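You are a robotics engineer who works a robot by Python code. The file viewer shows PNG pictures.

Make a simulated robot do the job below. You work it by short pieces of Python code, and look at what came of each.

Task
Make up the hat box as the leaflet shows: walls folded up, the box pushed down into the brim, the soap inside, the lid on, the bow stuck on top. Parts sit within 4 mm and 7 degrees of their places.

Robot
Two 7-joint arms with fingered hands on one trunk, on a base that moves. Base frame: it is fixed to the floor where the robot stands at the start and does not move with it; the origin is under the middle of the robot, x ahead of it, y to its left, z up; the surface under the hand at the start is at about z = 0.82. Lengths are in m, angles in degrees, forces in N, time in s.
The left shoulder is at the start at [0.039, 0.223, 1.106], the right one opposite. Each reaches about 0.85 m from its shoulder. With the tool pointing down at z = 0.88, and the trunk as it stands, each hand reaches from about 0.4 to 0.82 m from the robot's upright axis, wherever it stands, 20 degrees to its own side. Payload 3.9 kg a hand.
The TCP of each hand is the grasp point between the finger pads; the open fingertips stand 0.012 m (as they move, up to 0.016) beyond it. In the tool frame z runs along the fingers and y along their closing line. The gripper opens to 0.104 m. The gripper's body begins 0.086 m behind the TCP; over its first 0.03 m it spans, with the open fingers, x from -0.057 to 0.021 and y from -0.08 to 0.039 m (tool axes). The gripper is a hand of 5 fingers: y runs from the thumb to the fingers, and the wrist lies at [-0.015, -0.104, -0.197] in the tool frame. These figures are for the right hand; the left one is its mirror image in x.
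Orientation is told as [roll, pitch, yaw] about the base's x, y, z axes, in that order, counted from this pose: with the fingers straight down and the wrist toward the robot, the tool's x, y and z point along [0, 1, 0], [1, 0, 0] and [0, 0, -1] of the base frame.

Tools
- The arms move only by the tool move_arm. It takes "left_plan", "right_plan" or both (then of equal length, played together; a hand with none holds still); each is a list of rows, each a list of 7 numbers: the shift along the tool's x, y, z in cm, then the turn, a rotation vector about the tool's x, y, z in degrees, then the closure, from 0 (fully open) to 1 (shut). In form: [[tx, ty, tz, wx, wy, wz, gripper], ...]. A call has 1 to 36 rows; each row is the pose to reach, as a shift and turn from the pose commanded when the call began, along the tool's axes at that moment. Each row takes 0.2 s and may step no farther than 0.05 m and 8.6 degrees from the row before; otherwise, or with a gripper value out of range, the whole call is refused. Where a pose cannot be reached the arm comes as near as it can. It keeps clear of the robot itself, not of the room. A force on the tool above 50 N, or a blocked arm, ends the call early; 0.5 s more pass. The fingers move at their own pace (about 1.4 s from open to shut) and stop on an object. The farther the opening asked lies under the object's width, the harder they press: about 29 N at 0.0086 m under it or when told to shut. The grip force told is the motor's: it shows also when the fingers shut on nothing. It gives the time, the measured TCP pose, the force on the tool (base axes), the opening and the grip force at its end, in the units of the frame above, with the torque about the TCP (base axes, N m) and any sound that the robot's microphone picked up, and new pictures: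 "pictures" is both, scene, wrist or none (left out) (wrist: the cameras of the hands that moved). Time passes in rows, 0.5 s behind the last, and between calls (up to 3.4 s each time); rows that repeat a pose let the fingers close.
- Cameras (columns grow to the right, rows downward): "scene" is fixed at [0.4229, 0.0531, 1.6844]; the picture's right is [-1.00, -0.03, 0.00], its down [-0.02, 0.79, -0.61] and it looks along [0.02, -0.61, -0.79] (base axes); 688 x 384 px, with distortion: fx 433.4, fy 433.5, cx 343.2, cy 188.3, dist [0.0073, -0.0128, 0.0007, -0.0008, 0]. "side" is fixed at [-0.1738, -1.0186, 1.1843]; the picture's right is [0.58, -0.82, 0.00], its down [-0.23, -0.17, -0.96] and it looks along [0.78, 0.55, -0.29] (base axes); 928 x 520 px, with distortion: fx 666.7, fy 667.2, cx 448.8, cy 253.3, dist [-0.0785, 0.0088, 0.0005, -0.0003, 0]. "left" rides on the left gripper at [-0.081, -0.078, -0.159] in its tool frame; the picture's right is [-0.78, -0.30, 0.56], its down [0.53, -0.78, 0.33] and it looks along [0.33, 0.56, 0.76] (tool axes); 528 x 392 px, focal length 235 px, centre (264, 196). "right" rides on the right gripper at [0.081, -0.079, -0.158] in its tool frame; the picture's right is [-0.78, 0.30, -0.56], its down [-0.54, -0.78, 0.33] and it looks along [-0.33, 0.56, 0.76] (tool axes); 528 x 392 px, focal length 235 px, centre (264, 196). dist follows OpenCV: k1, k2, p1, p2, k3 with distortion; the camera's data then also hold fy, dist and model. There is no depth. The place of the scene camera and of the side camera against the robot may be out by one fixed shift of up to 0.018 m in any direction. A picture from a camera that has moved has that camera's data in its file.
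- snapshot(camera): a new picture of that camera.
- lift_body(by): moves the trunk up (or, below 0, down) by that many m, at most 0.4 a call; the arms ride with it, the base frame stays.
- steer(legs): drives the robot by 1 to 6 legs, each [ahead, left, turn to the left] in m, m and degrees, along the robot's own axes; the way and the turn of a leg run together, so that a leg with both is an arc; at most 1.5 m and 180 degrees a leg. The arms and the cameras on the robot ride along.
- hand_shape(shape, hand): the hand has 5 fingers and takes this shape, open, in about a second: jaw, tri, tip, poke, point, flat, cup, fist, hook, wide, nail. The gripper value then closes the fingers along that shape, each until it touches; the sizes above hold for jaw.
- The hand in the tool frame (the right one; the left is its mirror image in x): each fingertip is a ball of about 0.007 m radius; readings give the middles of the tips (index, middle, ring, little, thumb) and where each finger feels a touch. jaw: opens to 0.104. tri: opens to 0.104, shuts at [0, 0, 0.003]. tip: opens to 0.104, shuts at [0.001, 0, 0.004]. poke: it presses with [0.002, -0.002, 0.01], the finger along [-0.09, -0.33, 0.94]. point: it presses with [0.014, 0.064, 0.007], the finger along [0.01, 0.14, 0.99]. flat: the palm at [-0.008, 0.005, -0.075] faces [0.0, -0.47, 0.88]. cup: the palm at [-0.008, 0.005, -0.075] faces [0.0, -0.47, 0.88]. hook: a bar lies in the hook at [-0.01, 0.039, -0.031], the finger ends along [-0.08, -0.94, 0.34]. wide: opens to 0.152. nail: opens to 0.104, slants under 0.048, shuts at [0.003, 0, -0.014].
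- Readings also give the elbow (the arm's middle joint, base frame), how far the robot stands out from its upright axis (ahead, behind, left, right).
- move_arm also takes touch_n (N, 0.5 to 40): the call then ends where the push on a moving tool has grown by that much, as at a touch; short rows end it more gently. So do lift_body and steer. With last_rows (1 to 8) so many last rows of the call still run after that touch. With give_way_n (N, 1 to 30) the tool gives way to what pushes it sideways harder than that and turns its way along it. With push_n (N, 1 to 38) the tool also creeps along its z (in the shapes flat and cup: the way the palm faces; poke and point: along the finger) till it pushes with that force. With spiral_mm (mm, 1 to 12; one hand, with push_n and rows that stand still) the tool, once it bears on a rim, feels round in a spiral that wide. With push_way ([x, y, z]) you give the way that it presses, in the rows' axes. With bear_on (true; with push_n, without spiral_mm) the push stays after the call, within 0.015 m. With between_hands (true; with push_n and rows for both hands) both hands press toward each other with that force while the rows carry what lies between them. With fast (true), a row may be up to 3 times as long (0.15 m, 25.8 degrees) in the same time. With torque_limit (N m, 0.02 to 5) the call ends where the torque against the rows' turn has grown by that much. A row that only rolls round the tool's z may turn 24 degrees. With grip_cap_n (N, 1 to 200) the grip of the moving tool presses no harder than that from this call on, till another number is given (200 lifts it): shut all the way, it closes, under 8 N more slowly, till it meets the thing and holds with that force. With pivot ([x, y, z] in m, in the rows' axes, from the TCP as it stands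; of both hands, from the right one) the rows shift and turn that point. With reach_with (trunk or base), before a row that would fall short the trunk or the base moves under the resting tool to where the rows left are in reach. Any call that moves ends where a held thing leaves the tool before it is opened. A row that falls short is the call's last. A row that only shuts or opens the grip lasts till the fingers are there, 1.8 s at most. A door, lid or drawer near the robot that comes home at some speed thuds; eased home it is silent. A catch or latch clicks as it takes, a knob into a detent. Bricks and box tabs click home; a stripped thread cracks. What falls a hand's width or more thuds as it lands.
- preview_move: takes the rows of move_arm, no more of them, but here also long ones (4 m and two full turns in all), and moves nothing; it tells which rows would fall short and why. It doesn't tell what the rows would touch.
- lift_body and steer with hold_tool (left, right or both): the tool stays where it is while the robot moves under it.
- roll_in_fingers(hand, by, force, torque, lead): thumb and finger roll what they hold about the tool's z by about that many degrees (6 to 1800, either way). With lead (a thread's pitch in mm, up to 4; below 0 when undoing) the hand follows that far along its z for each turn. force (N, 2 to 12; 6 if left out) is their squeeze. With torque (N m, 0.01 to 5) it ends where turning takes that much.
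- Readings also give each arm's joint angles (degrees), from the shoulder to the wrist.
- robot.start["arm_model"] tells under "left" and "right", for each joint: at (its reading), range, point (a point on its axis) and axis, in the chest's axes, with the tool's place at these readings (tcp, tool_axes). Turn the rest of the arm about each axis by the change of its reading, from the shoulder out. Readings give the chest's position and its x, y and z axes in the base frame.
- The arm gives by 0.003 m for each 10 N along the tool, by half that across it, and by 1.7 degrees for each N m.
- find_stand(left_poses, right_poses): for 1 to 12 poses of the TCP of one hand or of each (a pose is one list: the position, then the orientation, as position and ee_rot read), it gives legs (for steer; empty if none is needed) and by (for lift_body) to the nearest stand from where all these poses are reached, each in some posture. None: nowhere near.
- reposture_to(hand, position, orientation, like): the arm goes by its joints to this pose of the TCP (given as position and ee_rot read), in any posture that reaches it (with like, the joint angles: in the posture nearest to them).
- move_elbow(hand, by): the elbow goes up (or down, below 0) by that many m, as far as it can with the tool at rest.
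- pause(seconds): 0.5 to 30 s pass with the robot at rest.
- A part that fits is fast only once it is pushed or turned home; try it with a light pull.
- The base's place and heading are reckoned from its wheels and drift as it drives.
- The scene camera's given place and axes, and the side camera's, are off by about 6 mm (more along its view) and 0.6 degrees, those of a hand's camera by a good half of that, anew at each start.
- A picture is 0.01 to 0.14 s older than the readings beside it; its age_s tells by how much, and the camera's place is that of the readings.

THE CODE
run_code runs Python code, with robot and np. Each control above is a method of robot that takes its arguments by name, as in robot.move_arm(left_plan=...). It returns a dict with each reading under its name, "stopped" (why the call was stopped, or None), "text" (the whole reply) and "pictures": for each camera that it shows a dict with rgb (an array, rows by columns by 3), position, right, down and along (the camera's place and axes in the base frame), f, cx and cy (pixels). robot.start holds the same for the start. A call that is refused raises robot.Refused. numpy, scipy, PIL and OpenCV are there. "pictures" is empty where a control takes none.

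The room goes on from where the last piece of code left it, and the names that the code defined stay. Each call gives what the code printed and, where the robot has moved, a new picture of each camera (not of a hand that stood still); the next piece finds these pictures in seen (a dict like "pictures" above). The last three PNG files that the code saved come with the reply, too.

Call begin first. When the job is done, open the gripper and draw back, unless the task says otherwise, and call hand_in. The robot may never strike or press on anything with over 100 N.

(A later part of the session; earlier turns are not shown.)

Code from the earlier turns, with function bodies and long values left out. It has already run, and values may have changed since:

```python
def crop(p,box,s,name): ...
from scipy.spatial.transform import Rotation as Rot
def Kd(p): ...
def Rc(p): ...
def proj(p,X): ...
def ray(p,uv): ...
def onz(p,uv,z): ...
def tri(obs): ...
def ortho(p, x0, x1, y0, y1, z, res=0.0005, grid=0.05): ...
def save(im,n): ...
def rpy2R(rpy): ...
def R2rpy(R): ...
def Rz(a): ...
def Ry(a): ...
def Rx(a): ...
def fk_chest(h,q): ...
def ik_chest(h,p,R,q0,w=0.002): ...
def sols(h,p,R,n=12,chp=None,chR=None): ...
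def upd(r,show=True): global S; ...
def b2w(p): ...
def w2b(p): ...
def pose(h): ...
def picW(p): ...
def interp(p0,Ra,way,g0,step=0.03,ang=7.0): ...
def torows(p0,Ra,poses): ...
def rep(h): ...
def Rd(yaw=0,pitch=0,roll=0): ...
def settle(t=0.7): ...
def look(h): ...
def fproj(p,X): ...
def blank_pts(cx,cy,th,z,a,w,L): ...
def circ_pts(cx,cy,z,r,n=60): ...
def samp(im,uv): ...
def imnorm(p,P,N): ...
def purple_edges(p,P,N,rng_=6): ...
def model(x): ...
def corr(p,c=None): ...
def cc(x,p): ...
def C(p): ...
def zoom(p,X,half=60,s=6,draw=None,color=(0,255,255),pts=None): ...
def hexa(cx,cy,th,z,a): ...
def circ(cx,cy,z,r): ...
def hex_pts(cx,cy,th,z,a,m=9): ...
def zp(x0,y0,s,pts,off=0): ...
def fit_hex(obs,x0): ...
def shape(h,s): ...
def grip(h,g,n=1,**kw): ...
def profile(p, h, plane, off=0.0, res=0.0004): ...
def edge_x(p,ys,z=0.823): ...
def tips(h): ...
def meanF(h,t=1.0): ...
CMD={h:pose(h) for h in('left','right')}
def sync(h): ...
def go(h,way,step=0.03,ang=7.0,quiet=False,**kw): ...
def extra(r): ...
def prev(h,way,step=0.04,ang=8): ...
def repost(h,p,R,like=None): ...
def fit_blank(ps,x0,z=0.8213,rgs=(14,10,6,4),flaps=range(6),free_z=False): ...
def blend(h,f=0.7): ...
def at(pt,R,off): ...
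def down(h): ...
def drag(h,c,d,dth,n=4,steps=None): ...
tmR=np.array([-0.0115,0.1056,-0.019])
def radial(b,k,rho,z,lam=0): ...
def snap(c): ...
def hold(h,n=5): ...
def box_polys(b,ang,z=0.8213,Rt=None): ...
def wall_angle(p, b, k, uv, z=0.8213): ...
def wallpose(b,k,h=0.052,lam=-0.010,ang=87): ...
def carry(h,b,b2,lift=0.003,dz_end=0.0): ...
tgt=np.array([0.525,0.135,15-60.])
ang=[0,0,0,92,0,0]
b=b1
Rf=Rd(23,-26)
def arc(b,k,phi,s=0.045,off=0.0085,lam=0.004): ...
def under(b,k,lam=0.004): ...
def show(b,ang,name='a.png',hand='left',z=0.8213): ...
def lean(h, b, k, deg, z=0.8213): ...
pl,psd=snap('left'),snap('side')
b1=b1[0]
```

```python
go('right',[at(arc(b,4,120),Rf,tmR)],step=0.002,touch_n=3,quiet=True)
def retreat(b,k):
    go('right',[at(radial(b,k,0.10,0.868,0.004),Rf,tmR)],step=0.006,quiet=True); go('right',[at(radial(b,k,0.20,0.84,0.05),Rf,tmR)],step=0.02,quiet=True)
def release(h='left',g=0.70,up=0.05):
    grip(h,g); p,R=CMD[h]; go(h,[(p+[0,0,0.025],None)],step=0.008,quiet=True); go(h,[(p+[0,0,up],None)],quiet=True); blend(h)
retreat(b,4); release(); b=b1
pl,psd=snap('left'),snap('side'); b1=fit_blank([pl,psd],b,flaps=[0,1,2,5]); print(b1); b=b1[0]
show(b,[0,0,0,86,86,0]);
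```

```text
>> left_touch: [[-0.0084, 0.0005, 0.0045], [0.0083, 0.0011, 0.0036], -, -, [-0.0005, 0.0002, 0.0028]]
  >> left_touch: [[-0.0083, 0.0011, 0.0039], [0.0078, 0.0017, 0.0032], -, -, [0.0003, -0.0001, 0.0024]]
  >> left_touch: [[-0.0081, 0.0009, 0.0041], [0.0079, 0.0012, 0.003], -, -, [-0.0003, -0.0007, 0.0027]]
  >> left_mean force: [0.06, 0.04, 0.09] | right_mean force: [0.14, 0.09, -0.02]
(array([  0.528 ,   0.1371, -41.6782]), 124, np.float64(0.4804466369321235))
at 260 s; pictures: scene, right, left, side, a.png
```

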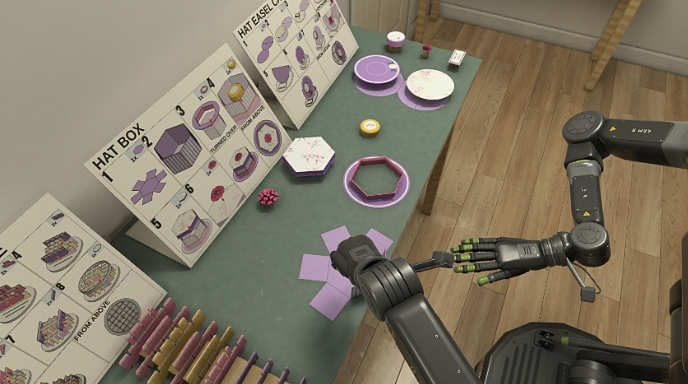

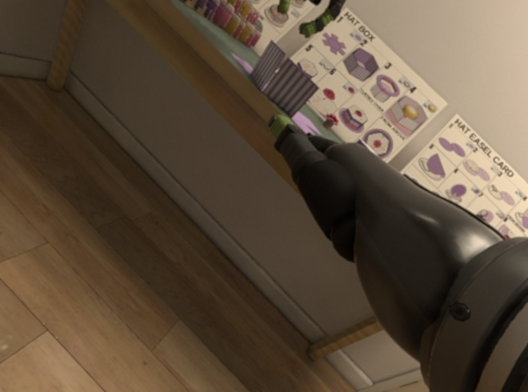

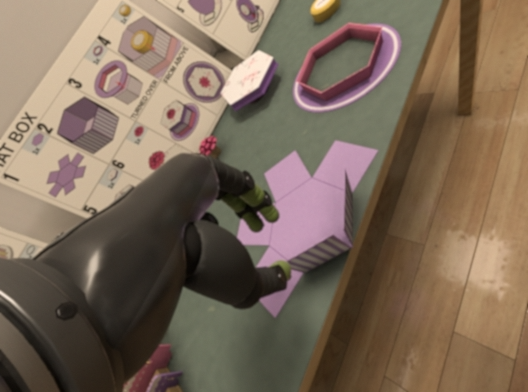

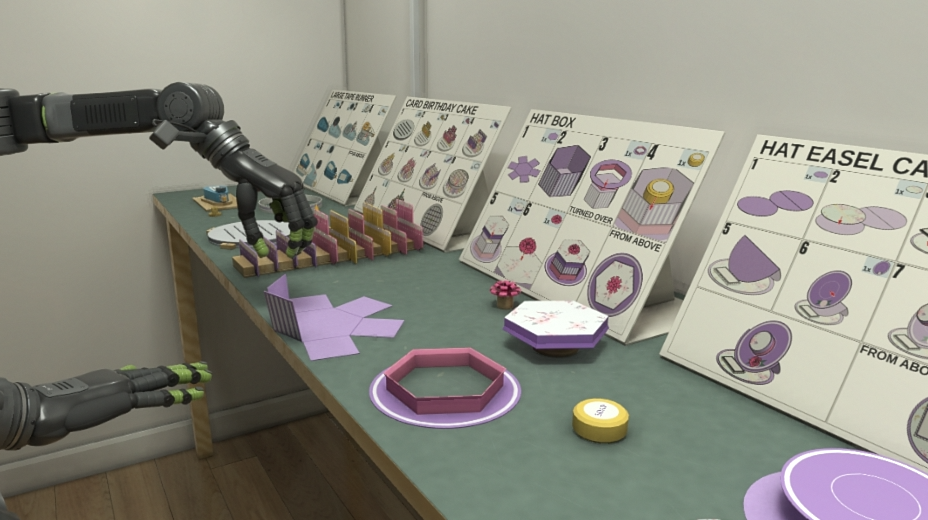

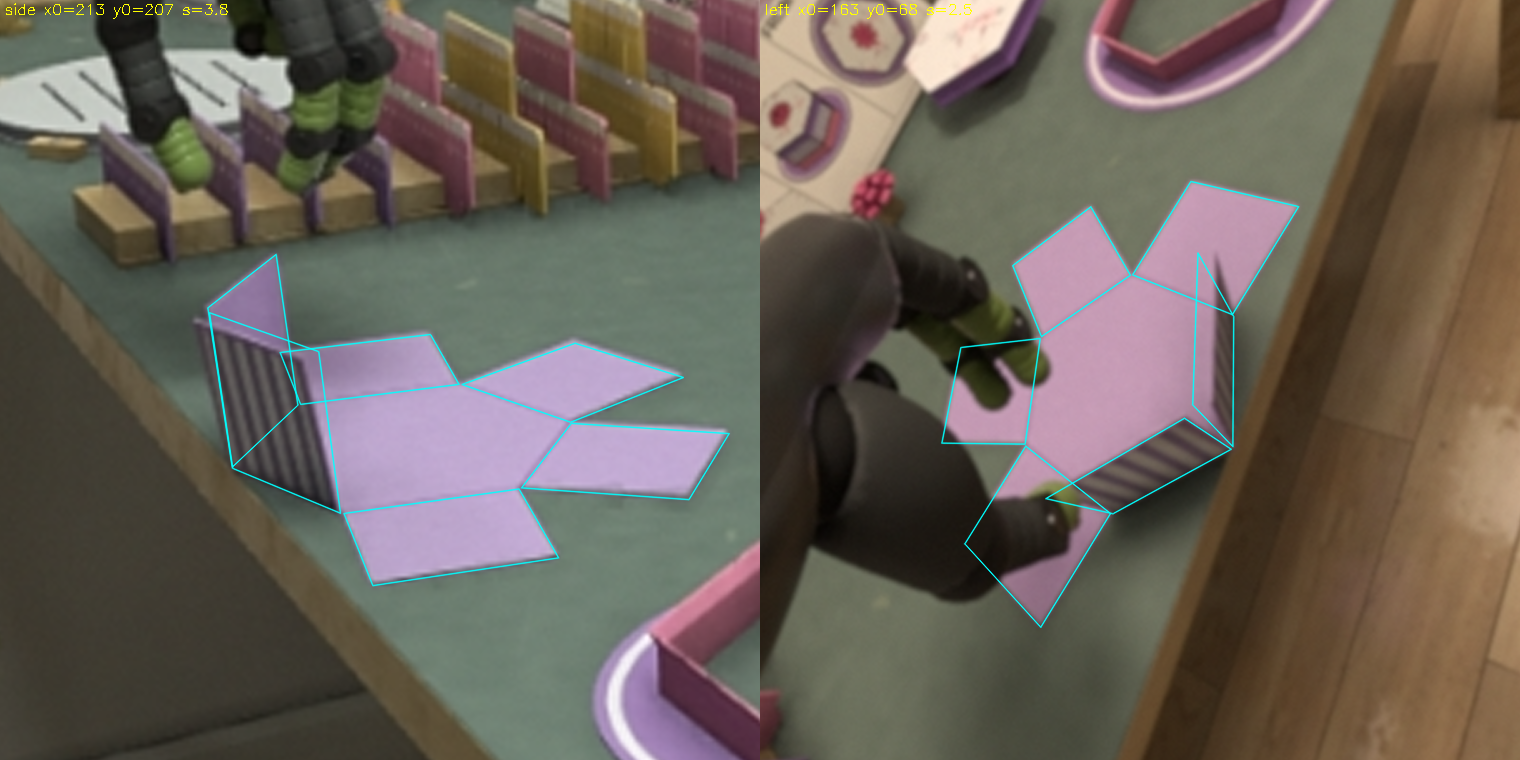

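```python
def wallpose(b,k,ang,h=0.052,lam=-0.010):
    t=np.radians(b[2]+60*k); ax=np.array([-np.sin(t),np.cos(t),0]); f=np.radians(ang)
    R=Rot.from_rotvec(ax*np.radians(92-ang)).as_matrix()@Rd(b[2]+60*k-180)
    return radial(b,k,0.0541+h*np.cos(f),0.8213+h*np.sin(f),lam),R
def pinch(b,k,ang,h='left',lam=-0.010):
    p,R=wallpose(b,k,ang,lam=lam); up=np.array([0,0,1.])
    go(h,[(p+0.05*up,R)],quiet=True); blend(h)
    go(h,[(p+0.025*up,R)],step=0.01,quiet=True); blend(h)
    r=go(h,[(p,R)],step=0.005,touch_n=3)
    if r['stopped']: return False
    grip(h,0.85,grip_cap_n=12); grip(h,1.0,3,grip_cap_n=12); rep(h); return True
def lean(h,b,k,deg,z=0.8213,**kw):
    t=np.radians(b[2]+60*k); ax=np.array([-np.sin(t),np.cos(t),0]); c=radial(b,k,0.054,z); p,R=CMD[h]; m=max(3,int(abs(deg)/3)); way=[]
    for i in range(1,m+1):
        Q=Rot.from_rotvec(ax*np.radians(deg*i/m)).as_matrix(); way.append((c+Q@(p-c),Q@R))
    return go(h,way,**kw)
if pinch(b,4,80):
    pl,psd=snap('left'),snap('side'); b1=fit_blank([pl,psd],b,flaps=[0,1,2,5]); print(b1); b=b1[0]
    show(b,[0,0,0,86,80,0],'a.png')
    lean('left',b,4,-25,touch_n=4); settle(0.5)
    show(b,[0,0,0,86,105,0],'b.png')
```

```text
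left p [0.4665 0.127  0.872 ] rpy [  0.1 -12.   18.2] F [-1.5 -0.4 -0.4] w 0.0299 gf 0.2 q [91.0, 30.3, -94.8, 100.6, 35.2, -85.2, 94.0]
    meas-cmd mm [ 1.5  0.2 -0.5]
  >> left_mean force: [0.14, -0.3, -0.04] | right_mean force: [0.06, -0.05, 0.11]
  >> left_mean force: [0.01, 0.09, 0.12] | left_touch: [[-0.008, -0.0009, 0.0025], [0.0064, -0.0023, 0.0031], -, -, [-0.0005, -0.0033, 0.0027]] | right_mean force: [0.01, -0.06, 0.09]
left p [0.4665 0.1271 0.8722] rpy [  0.1 -12.   18.2] F [-0.2  0.6  0.9] w 0.0002 gf 12.1 q [91.0, 30.3, -94.8, 100.6, 35.1, -85.2, 94.0]
(array([  0.5268,   0.1384, -39.4574]), 124, np.float64(0.5916039898559935))
  >> left_touch: [[-0.0098, -0.0006, 0.0042], [0.0089, -0.0021, 0.0031], -, -, [-0.0002, -0.0034, 0.0035]]
left p [0.4874 0.1327 0.8698] rpy [-0.8 12.9 18.2] F [-0.4  1.  -0.4] w 0.0002 gf 12.0 q [91.6, 26.4, -86.8, 76.8, 63.8, -81.1, 70.5]
    meas-cmd mm [ 1.5 -2.  -1.3]
at 271 s; pictures: scene, left, side, a.png, b.png
```

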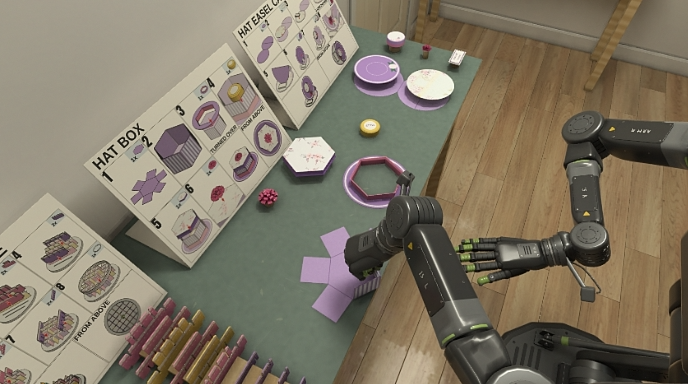

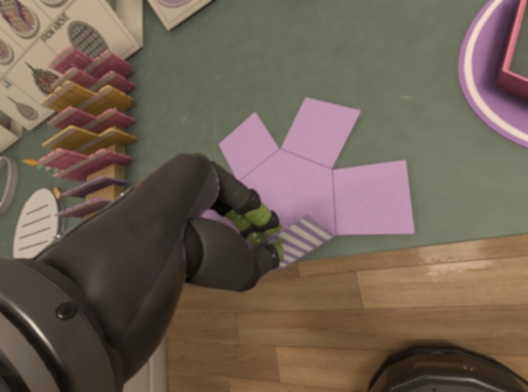

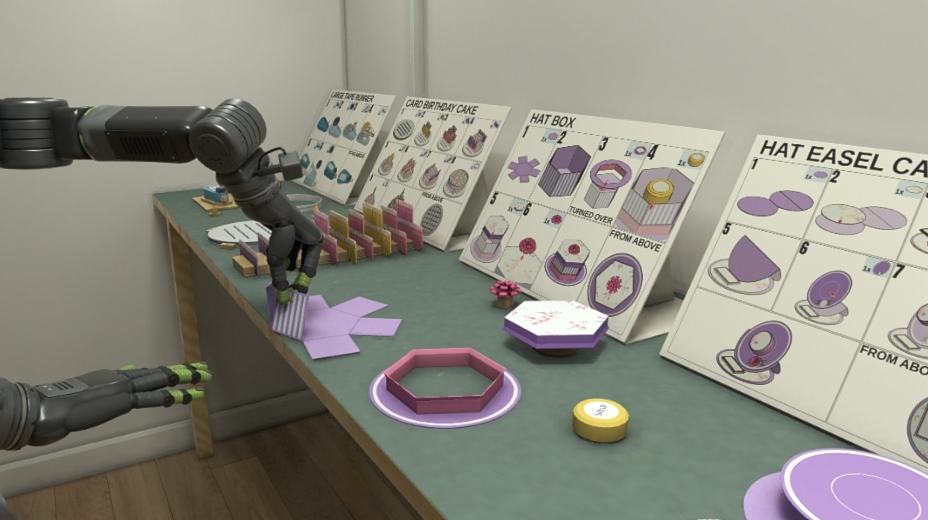

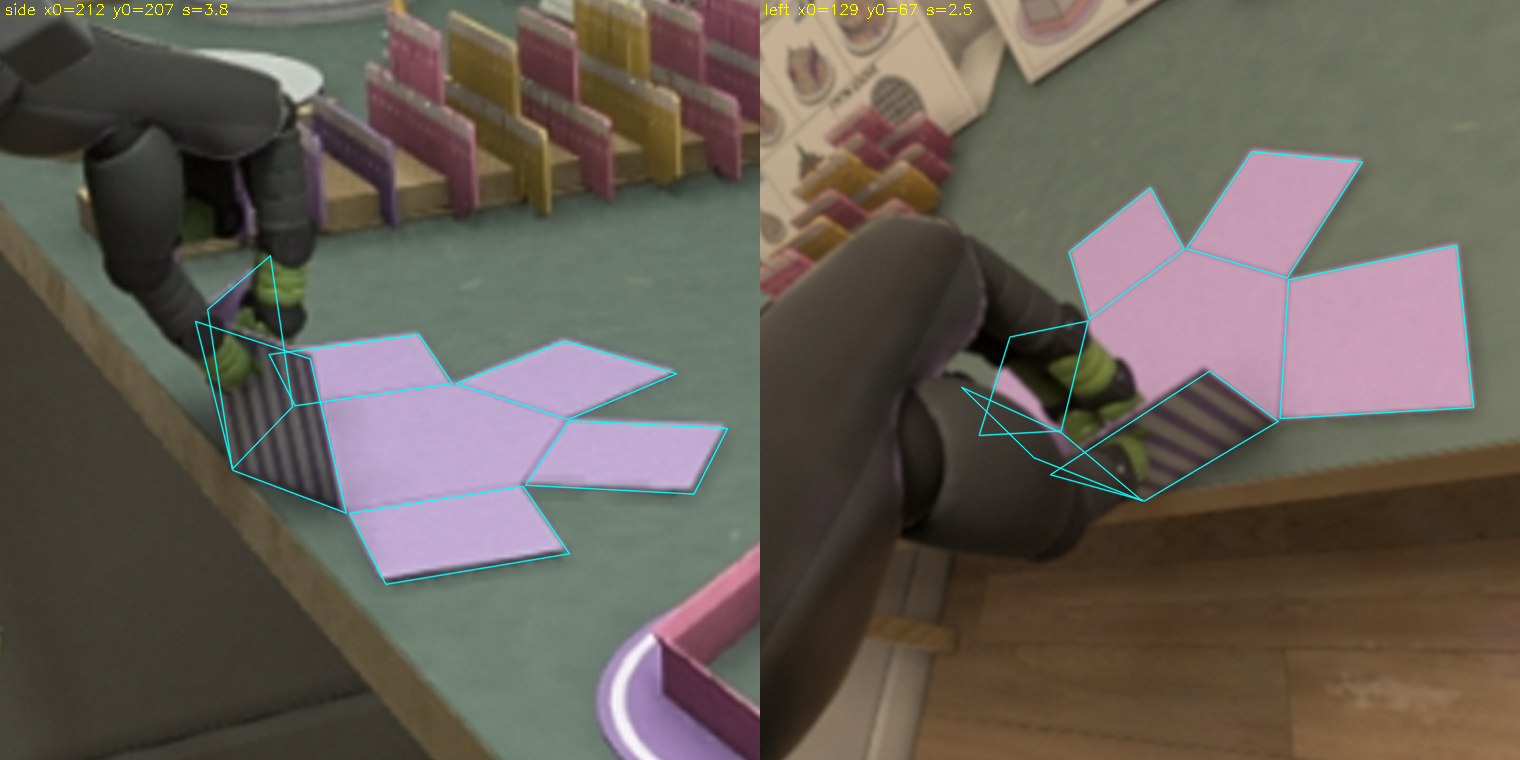

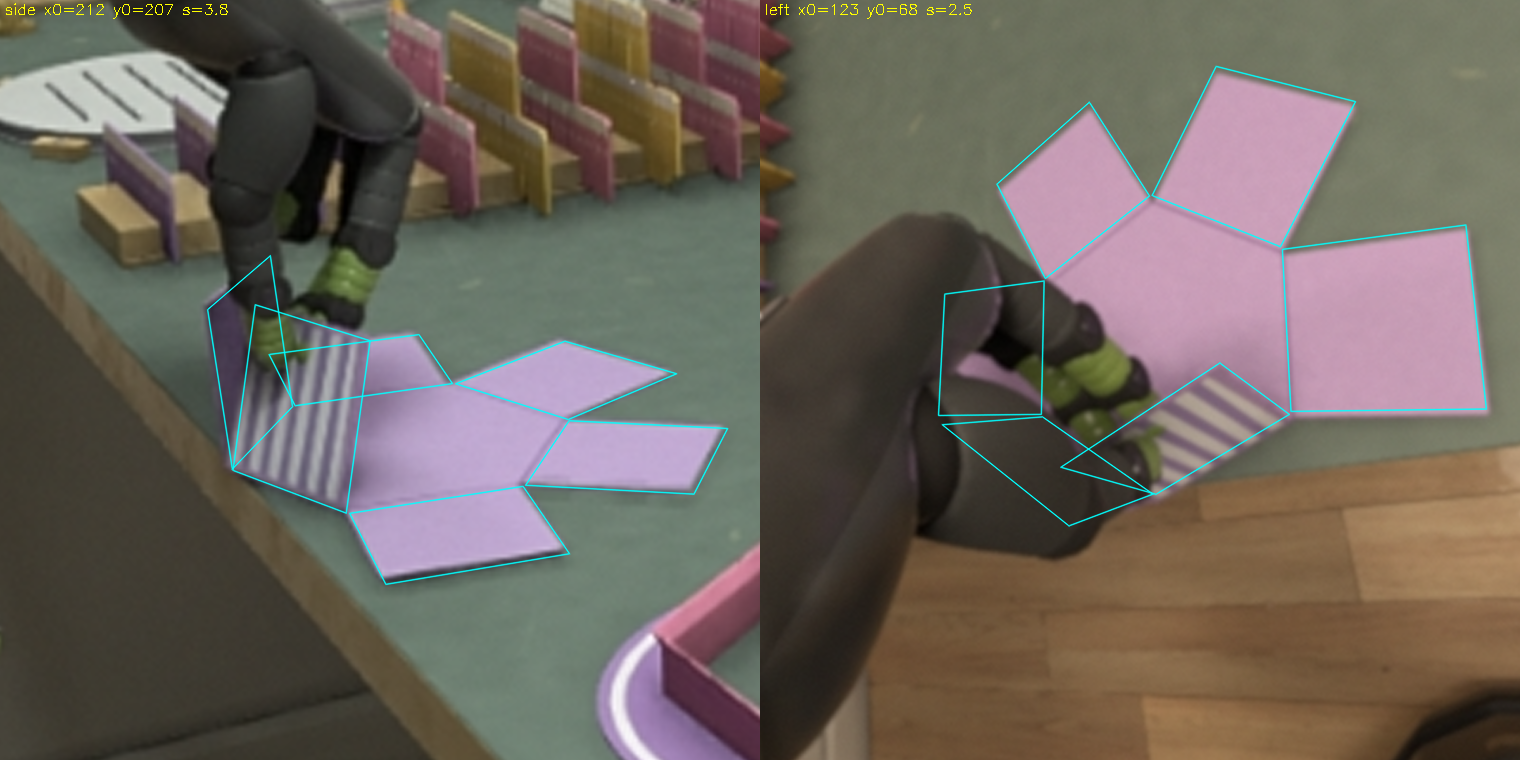

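```python
lean('left',b,4,-20,touch_n=4); settle(1.5)
show(b,[0,0,0,86,125,0],'a.png')
lean('left',b,4,38); settle()
pl,psd=snap('left'),snap('side'); b1=fit_blank([pl,psd],b,flaps=[0,1,2,5]); print(b1); b=b1[0]
tgt=np.array([0.526,0.135,15-120.])
carry('left',b,tgt); settle()
pl,psd=snap('left'),snap('side'); b1=fit_blank([pl,psd],tgt,flaps=[0,1,2,5]); print(b1); b=b1[0]
show(b,[0,0,0,86,87,0],'b.png');
```

```text
>> left_touch: [[-0.0093, -0.0022, 0.0036], [0.0085, -0.0026, 0.0036], -, -, [-0.0002, -0.0028, 0.0028]]
left p [0.501  0.1398 0.8621] rpy [-1.9 32.9 17.6] F [ 0.4  0.3 -0.2] w 0.0002 gf 12.0 q [90.6, 14.8, -81.2, 43.1, 79.3, -87.5, 46.6]
    meas-cmd mm [-0.1 -0.5 -1.1]
  >> left_touch: [[-0.0093, -0.0024, 0.003], [0.0081, -0.0016, 0.0039], -, -, [-0.0006, -0.0028, 0.0028]]
left p [0.4708 0.1284 0.872 ] rpy [-0.1 -5.  18.3] F [-0.3 -0.1  0.1] w 0.0002 gf 12.3 q [92.7, 30.0, -94.1, 95.3, 44.6, -81.8, 89.1]
    meas-cmd mm [-0.1 -0.6 -1.1]
(array([  0.524 ,   0.1383, -39.8369]), 124, np.float64(0.600912555992009))
  >> left_touch: [[-0.0079, -0.001, 0.0041], [0.006, -0.0022, 0.0038], -, -, [0.0001, -0.003, 0.0027]]
left p [0.4951 0.1798 0.8732] rpy [ -0.3  -5.1 -46.8] F [-0.4  0.4  0. ] w 0.0002 gf 11.7 q [90.0, 43.6, -88.5, 78.6, 97.7, -45.8, -16.7]
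    meas-cmd mm [-0.1  0.5  0.1]
(array([   0.5264,    0.1387, -102.3972]), 98, np.float64(0.5255064914081135))
at 284 s; pictures: scene, left, side, a.png, b.png
```

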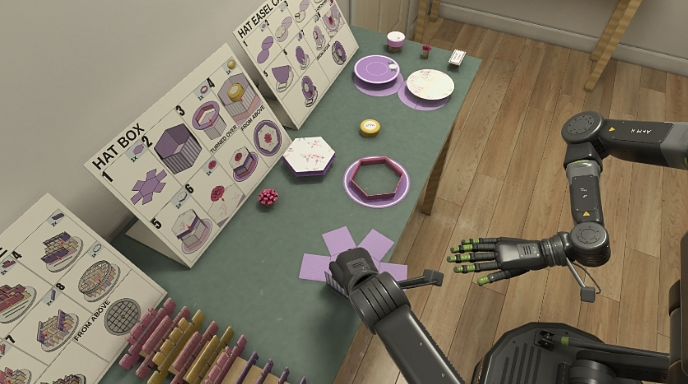

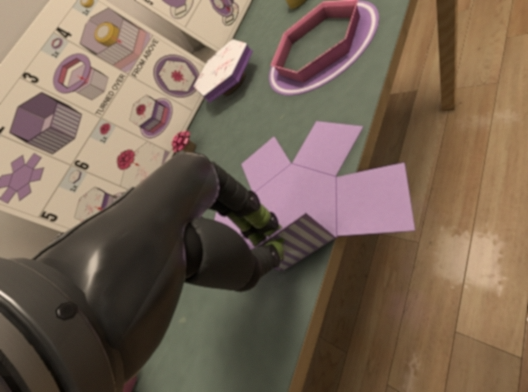

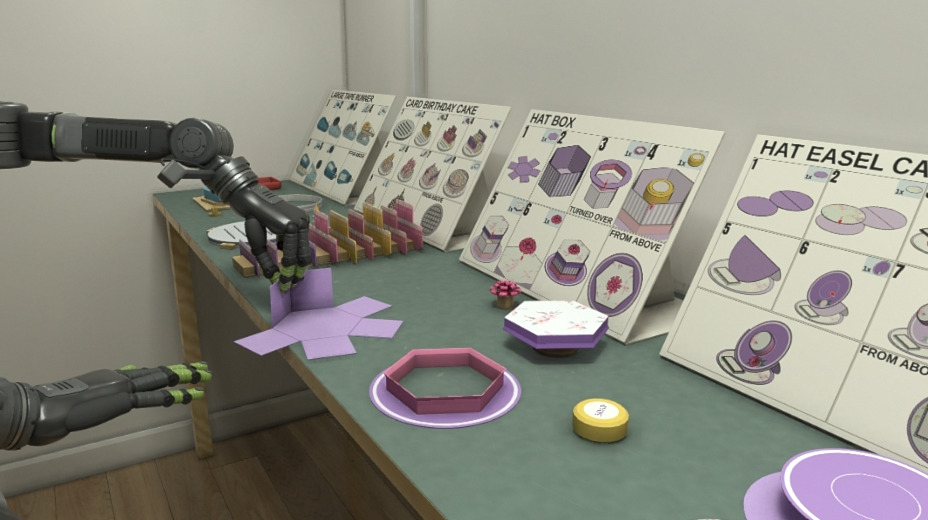

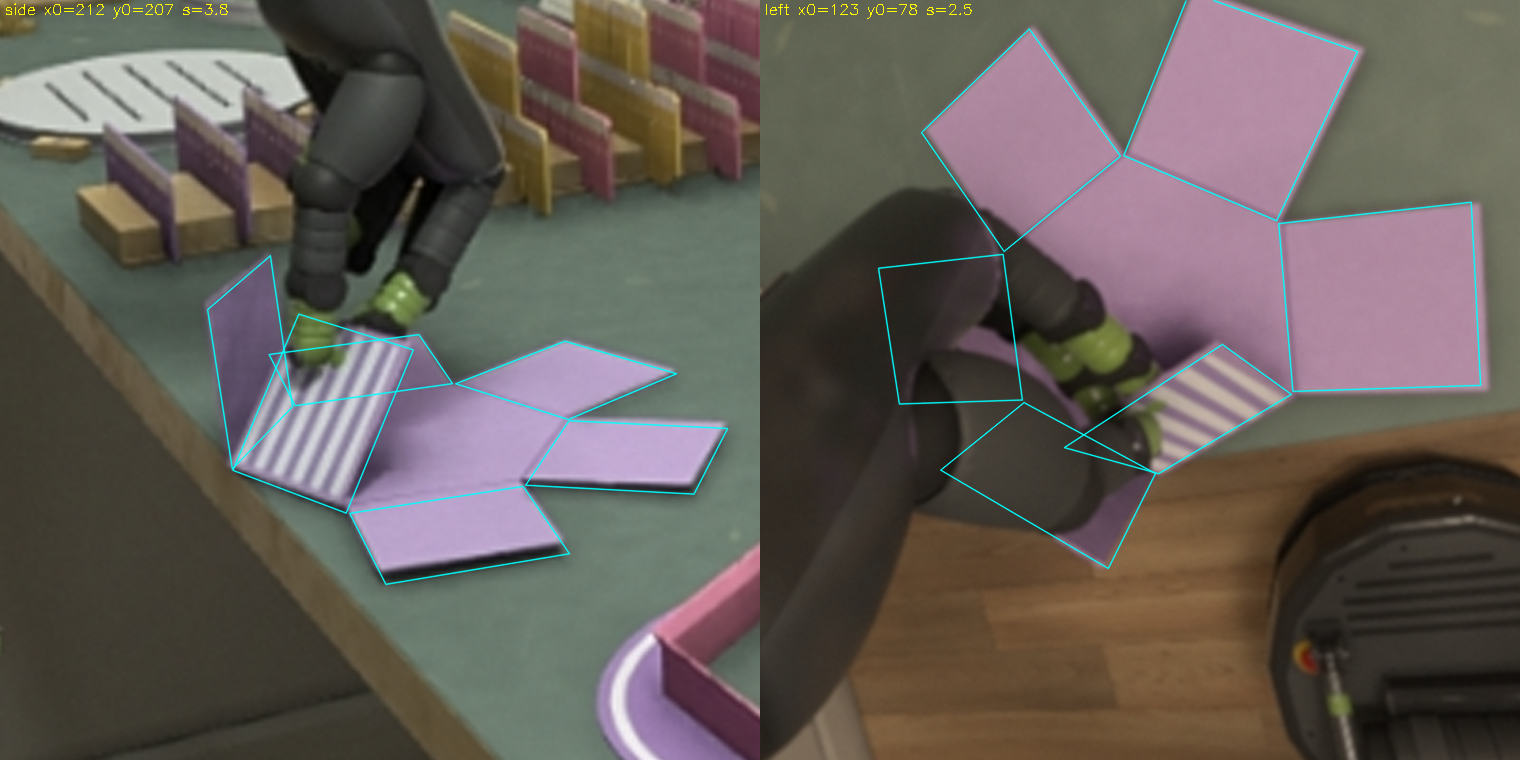

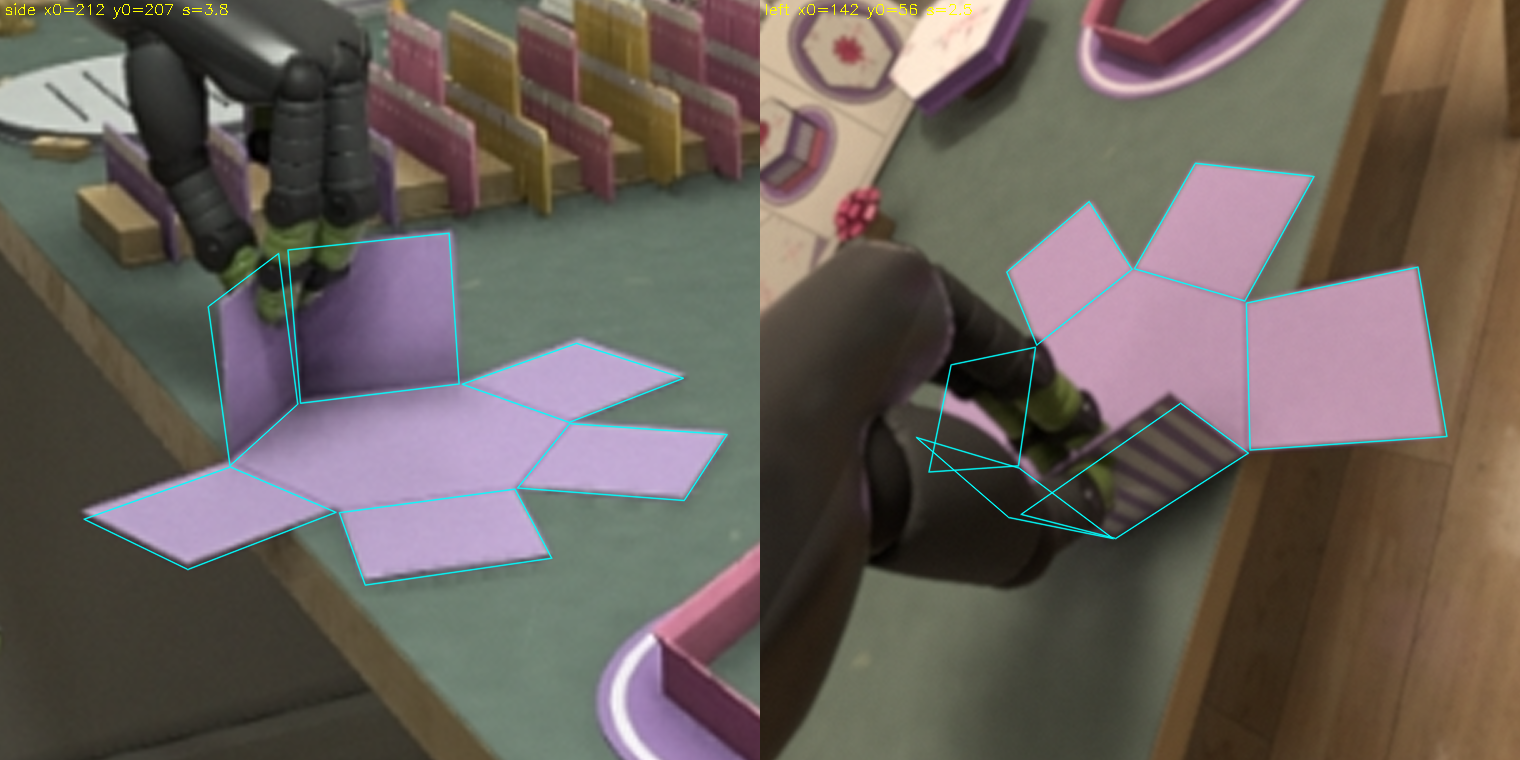

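```python
lean('left',b,4,4,quiet=True)
under(b,5)
go('right',[at(arc(b,5,ph),Rf,tmR) for ph in list(range(0,91,6))+[96,102,108,113,117]],step=0.005,touch_n=3); settle()
pl,psd=snap('left'),snap('side'); b1=fit_blank([pl,psd],b,flaps=[0,1,2]); print(b1); b=b1[0]
go('right',[at(arc(b,5,120),Rf,tmR)],step=0.002,touch_n=3); settle(3)
show(b,[0,0,0,86,88,120],'a.png');
go('right',[at(radial(b,5,0.10,0.868,0.004),Rf,tmR)],step=0.006,quiet=True); settle(1)
pl,psd=snap('left'),snap('side'); b1=fit_blank([pl,psd],b,flaps=[0,1,2]); print(b1); b=b1[0]
show(b,[0,0,0,86,88,85],'b.png');
```

```text
>> left_touch: [[-0.0092, -0.0009, 0.0027], [0.0082, -0.0016, 0.003], -, -, [0.0001, -0.0035, 0.0024]]
  >> left_touch: [[-0.0098, -0.0005, 0.0029], [0.0088, -0.0025, 0.0024], -, -, [0.0005, -0.0029, 0.0031]]
  >> left_touch: [[-0.0097, -0.0015, 0.0029], [0.0082, -0.0018, 0.0039], -, -, [-0.0005, -0.0029, 0.0024]]
right p [0.3462 0.0804 0.7387] rpy [ -0.1 -25.9  22.9] F [ 0.8  0.1 -0.4] w 0.0001 gf 0.2 q [58.9, 18.0, -94.4, 104.2, -11.1, -66.7, 84.4]
    meas-cmd mm [-1.9 -1.   0.1]
  >> left_touch: [[-0.0086, -0.0014, 0.0029], [0.0088, -0.0025, 0.0024], -, -, [0.0006, -0.0034, 0.0034]]
right p [0.4038 0.1003 0.8022] rpy [ -0.  -25.9  22.9] F [-0.9 -0.2 -0.2] w 0.0001 gf 0.1 q [67.9, 14.5, -89.8, 99.1, 1.2, -64.3, 78.9]
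    meas-cmd mm [-0.4  1.1  0.3]
(array([   0.5261,    0.1389, -105.5805]), 80, np.float64(0.47284016857793154))
  >> left_touch: [[-0.009, -0.0015, 0.0032], [0.0079, -0.0021, 0.0029], -, -, [0.0007, -0.0031, 0.0031]]
right p [0.4052 0.1018 0.8025] rpy [ -0.  -25.9  22.9] F [-0.3 -0.5 -0.3] w 0.0001 gf 0.0 q [67.9, 14.1, -89.7, 98.6, 1.2, -64.2, 78.9]
    meas-cmd mm [-0.1 -0.4  1.3]
  >> left_touch: [[-0.0077, -0.0016, 0.004], [0.0075, -0.002, 0.004], -, -, [0.0, -0.003, 0.0028]]
(array([   0.5238,    0.1386, -105.9197]), 90, np.float64(0.5765023493341143))
at 302 s; pictures: scene, right, left, side, a.png, b.png
```

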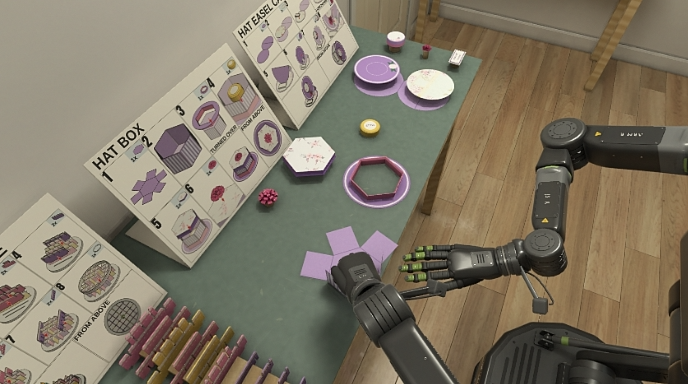

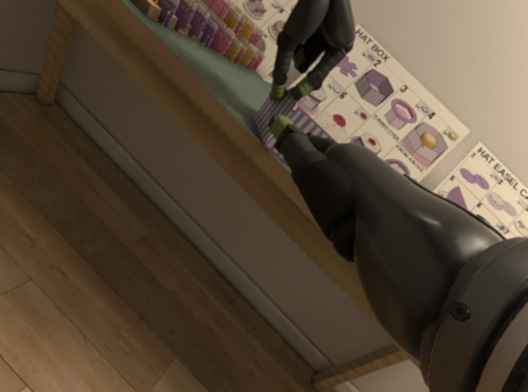

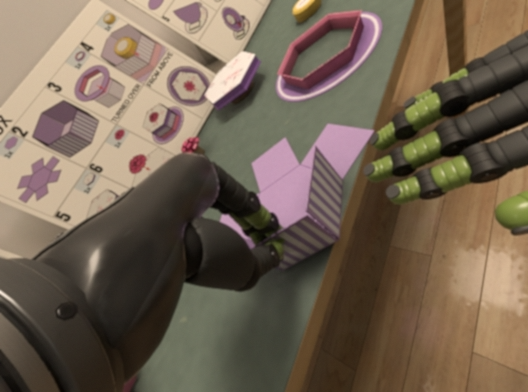

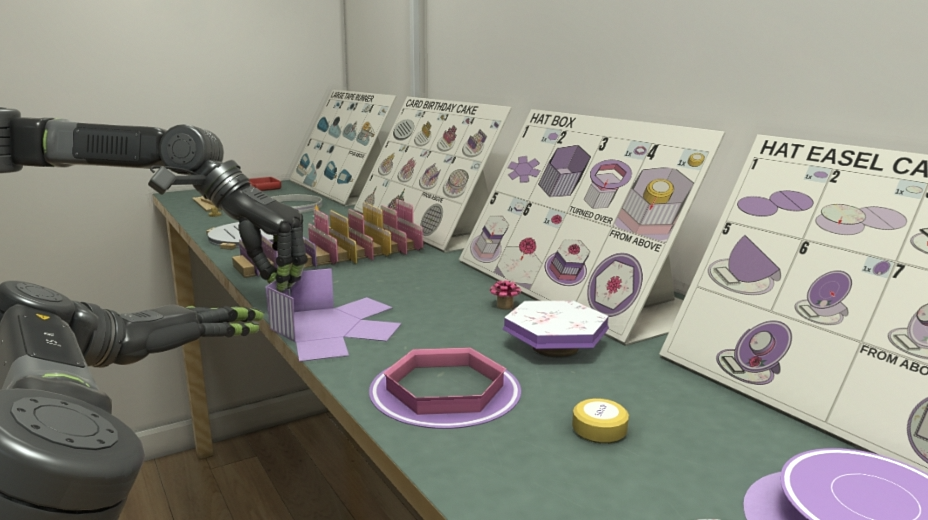

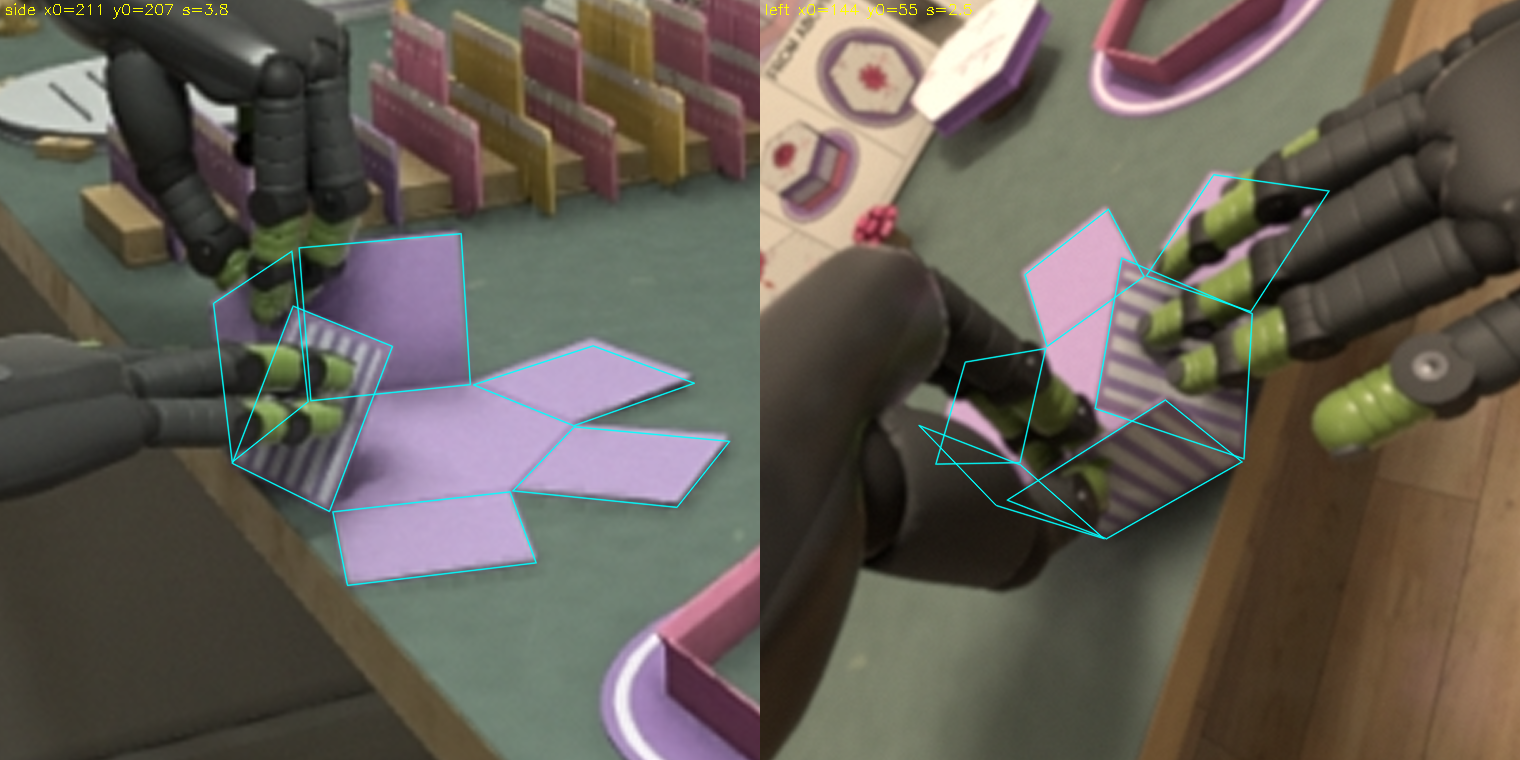

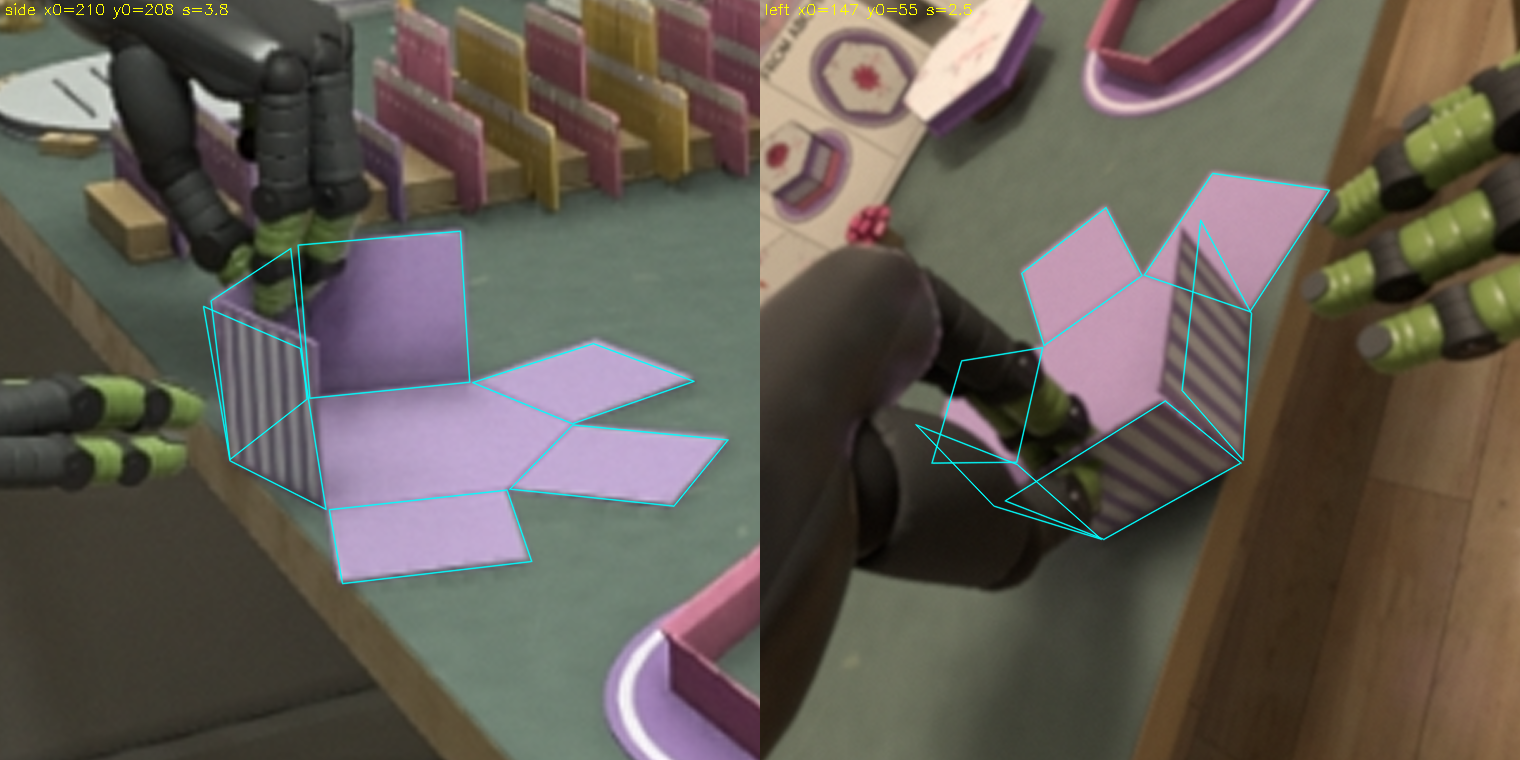

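```python
go('right',[at(radial(b,5,0.20,0.84,0.05),Rf,tmR)],step=0.02,quiet=True); release()
pl,psd=snap('left'),snap('side'); b1=fit_blank([pl,psd],b,flaps=[0,1,2]); print(b1); b=b1[0]
show(b,[0,0,0,86,88,92],'a.png');
if pinch(b,5,91,lam=-0.008):
    pl,psd=snap('left'),snap('side'); b1=fit_blank([pl,psd],b,flaps=[0,1,2]); print(b1); b=b1[0]
    tgt=np.array([0.526,0.135,15-180.])
    carry('left',b,tgt); settle()
    pl,psd=snap('left'),snap('side'); b1=fit_blank([pl,psd],tgt,flaps=[0,1,2]); print(b1); b=b1[0]
    show(b,[0,0,0,86,88,92],'b.png');
```

```text
>> left_touch: [[-0.0094, -0.0022, 0.0027], [0.0082, -0.0017, 0.0039], -, -, [0.0003, -0.003, 0.0034]]
  >> left_mean force: [0.02, -0.05, -0.22] | right_mean force: [-0.01, -0.08, -0.03]
(array([   0.5239,    0.1371, -106.1504]), 95, np.float64(0.5405884941533573))
left p [0.4692 0.1291 0.871 ] rpy [-0.1 -0.9 14. ] F [-0.1 -0.1 -0.2] w 0.0307 gf 0.1 q [98.1, 30.8, -99.7, 93.9, 53.1, -75.0, 84.8]
    meas-cmd mm [-1.2 -3.  -2.3]
  >> left_mean force: [-0.29, -0.06, -0.18] | right_mean force: [-0.17, 0.08, -0.03]
  >> left_mean force: [-0.13, 0.06, 0.22] | left_touch: [[-0.009, -0.0004, 0.0047], [0.0081, -0.0008, 0.0042], -, -, [0.0003, -0.0011, 0.0033]] | right_mean force: [-0.09, -0.12, 0.01]
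left p [0.4691 0.1292 0.8713] rpy [ 0.  -0.9 14. ] F [-0.1  0.5  0. ] w 0.0 gf 11.9 q [98.2, 30.8, -99.7, 93.9, 53.1, -75.1, 84.8]
(array([   0.522 ,    0.1356, -105.1906]), 84, np.float64(1.5487404242290101))
  >> left_touch: [[-0.0095, -0.0001, 0.004], [0.0093, -0.0016, 0.0033], -, -, [-0.0005, -0.0014, 0.0027]]
left p [0.4972 0.1751 0.8727] rpy [ -0.2  -1.2 -46.1] F [ 0.2  0.2 -0.4] w 0.0 gf 11.7 q [93.2, 40.6, -92.7, 75.9, 98.2, -48.0, -14.5]
    meas-cmd mm [ 0.1 -2.8 -0.6]
(array([   0.5285,    0.1373, -162.2744]), 77, np.float64(1.0997233176586385))
at 322 s; pictures: scene, right, left, side, a.png, b.png
```

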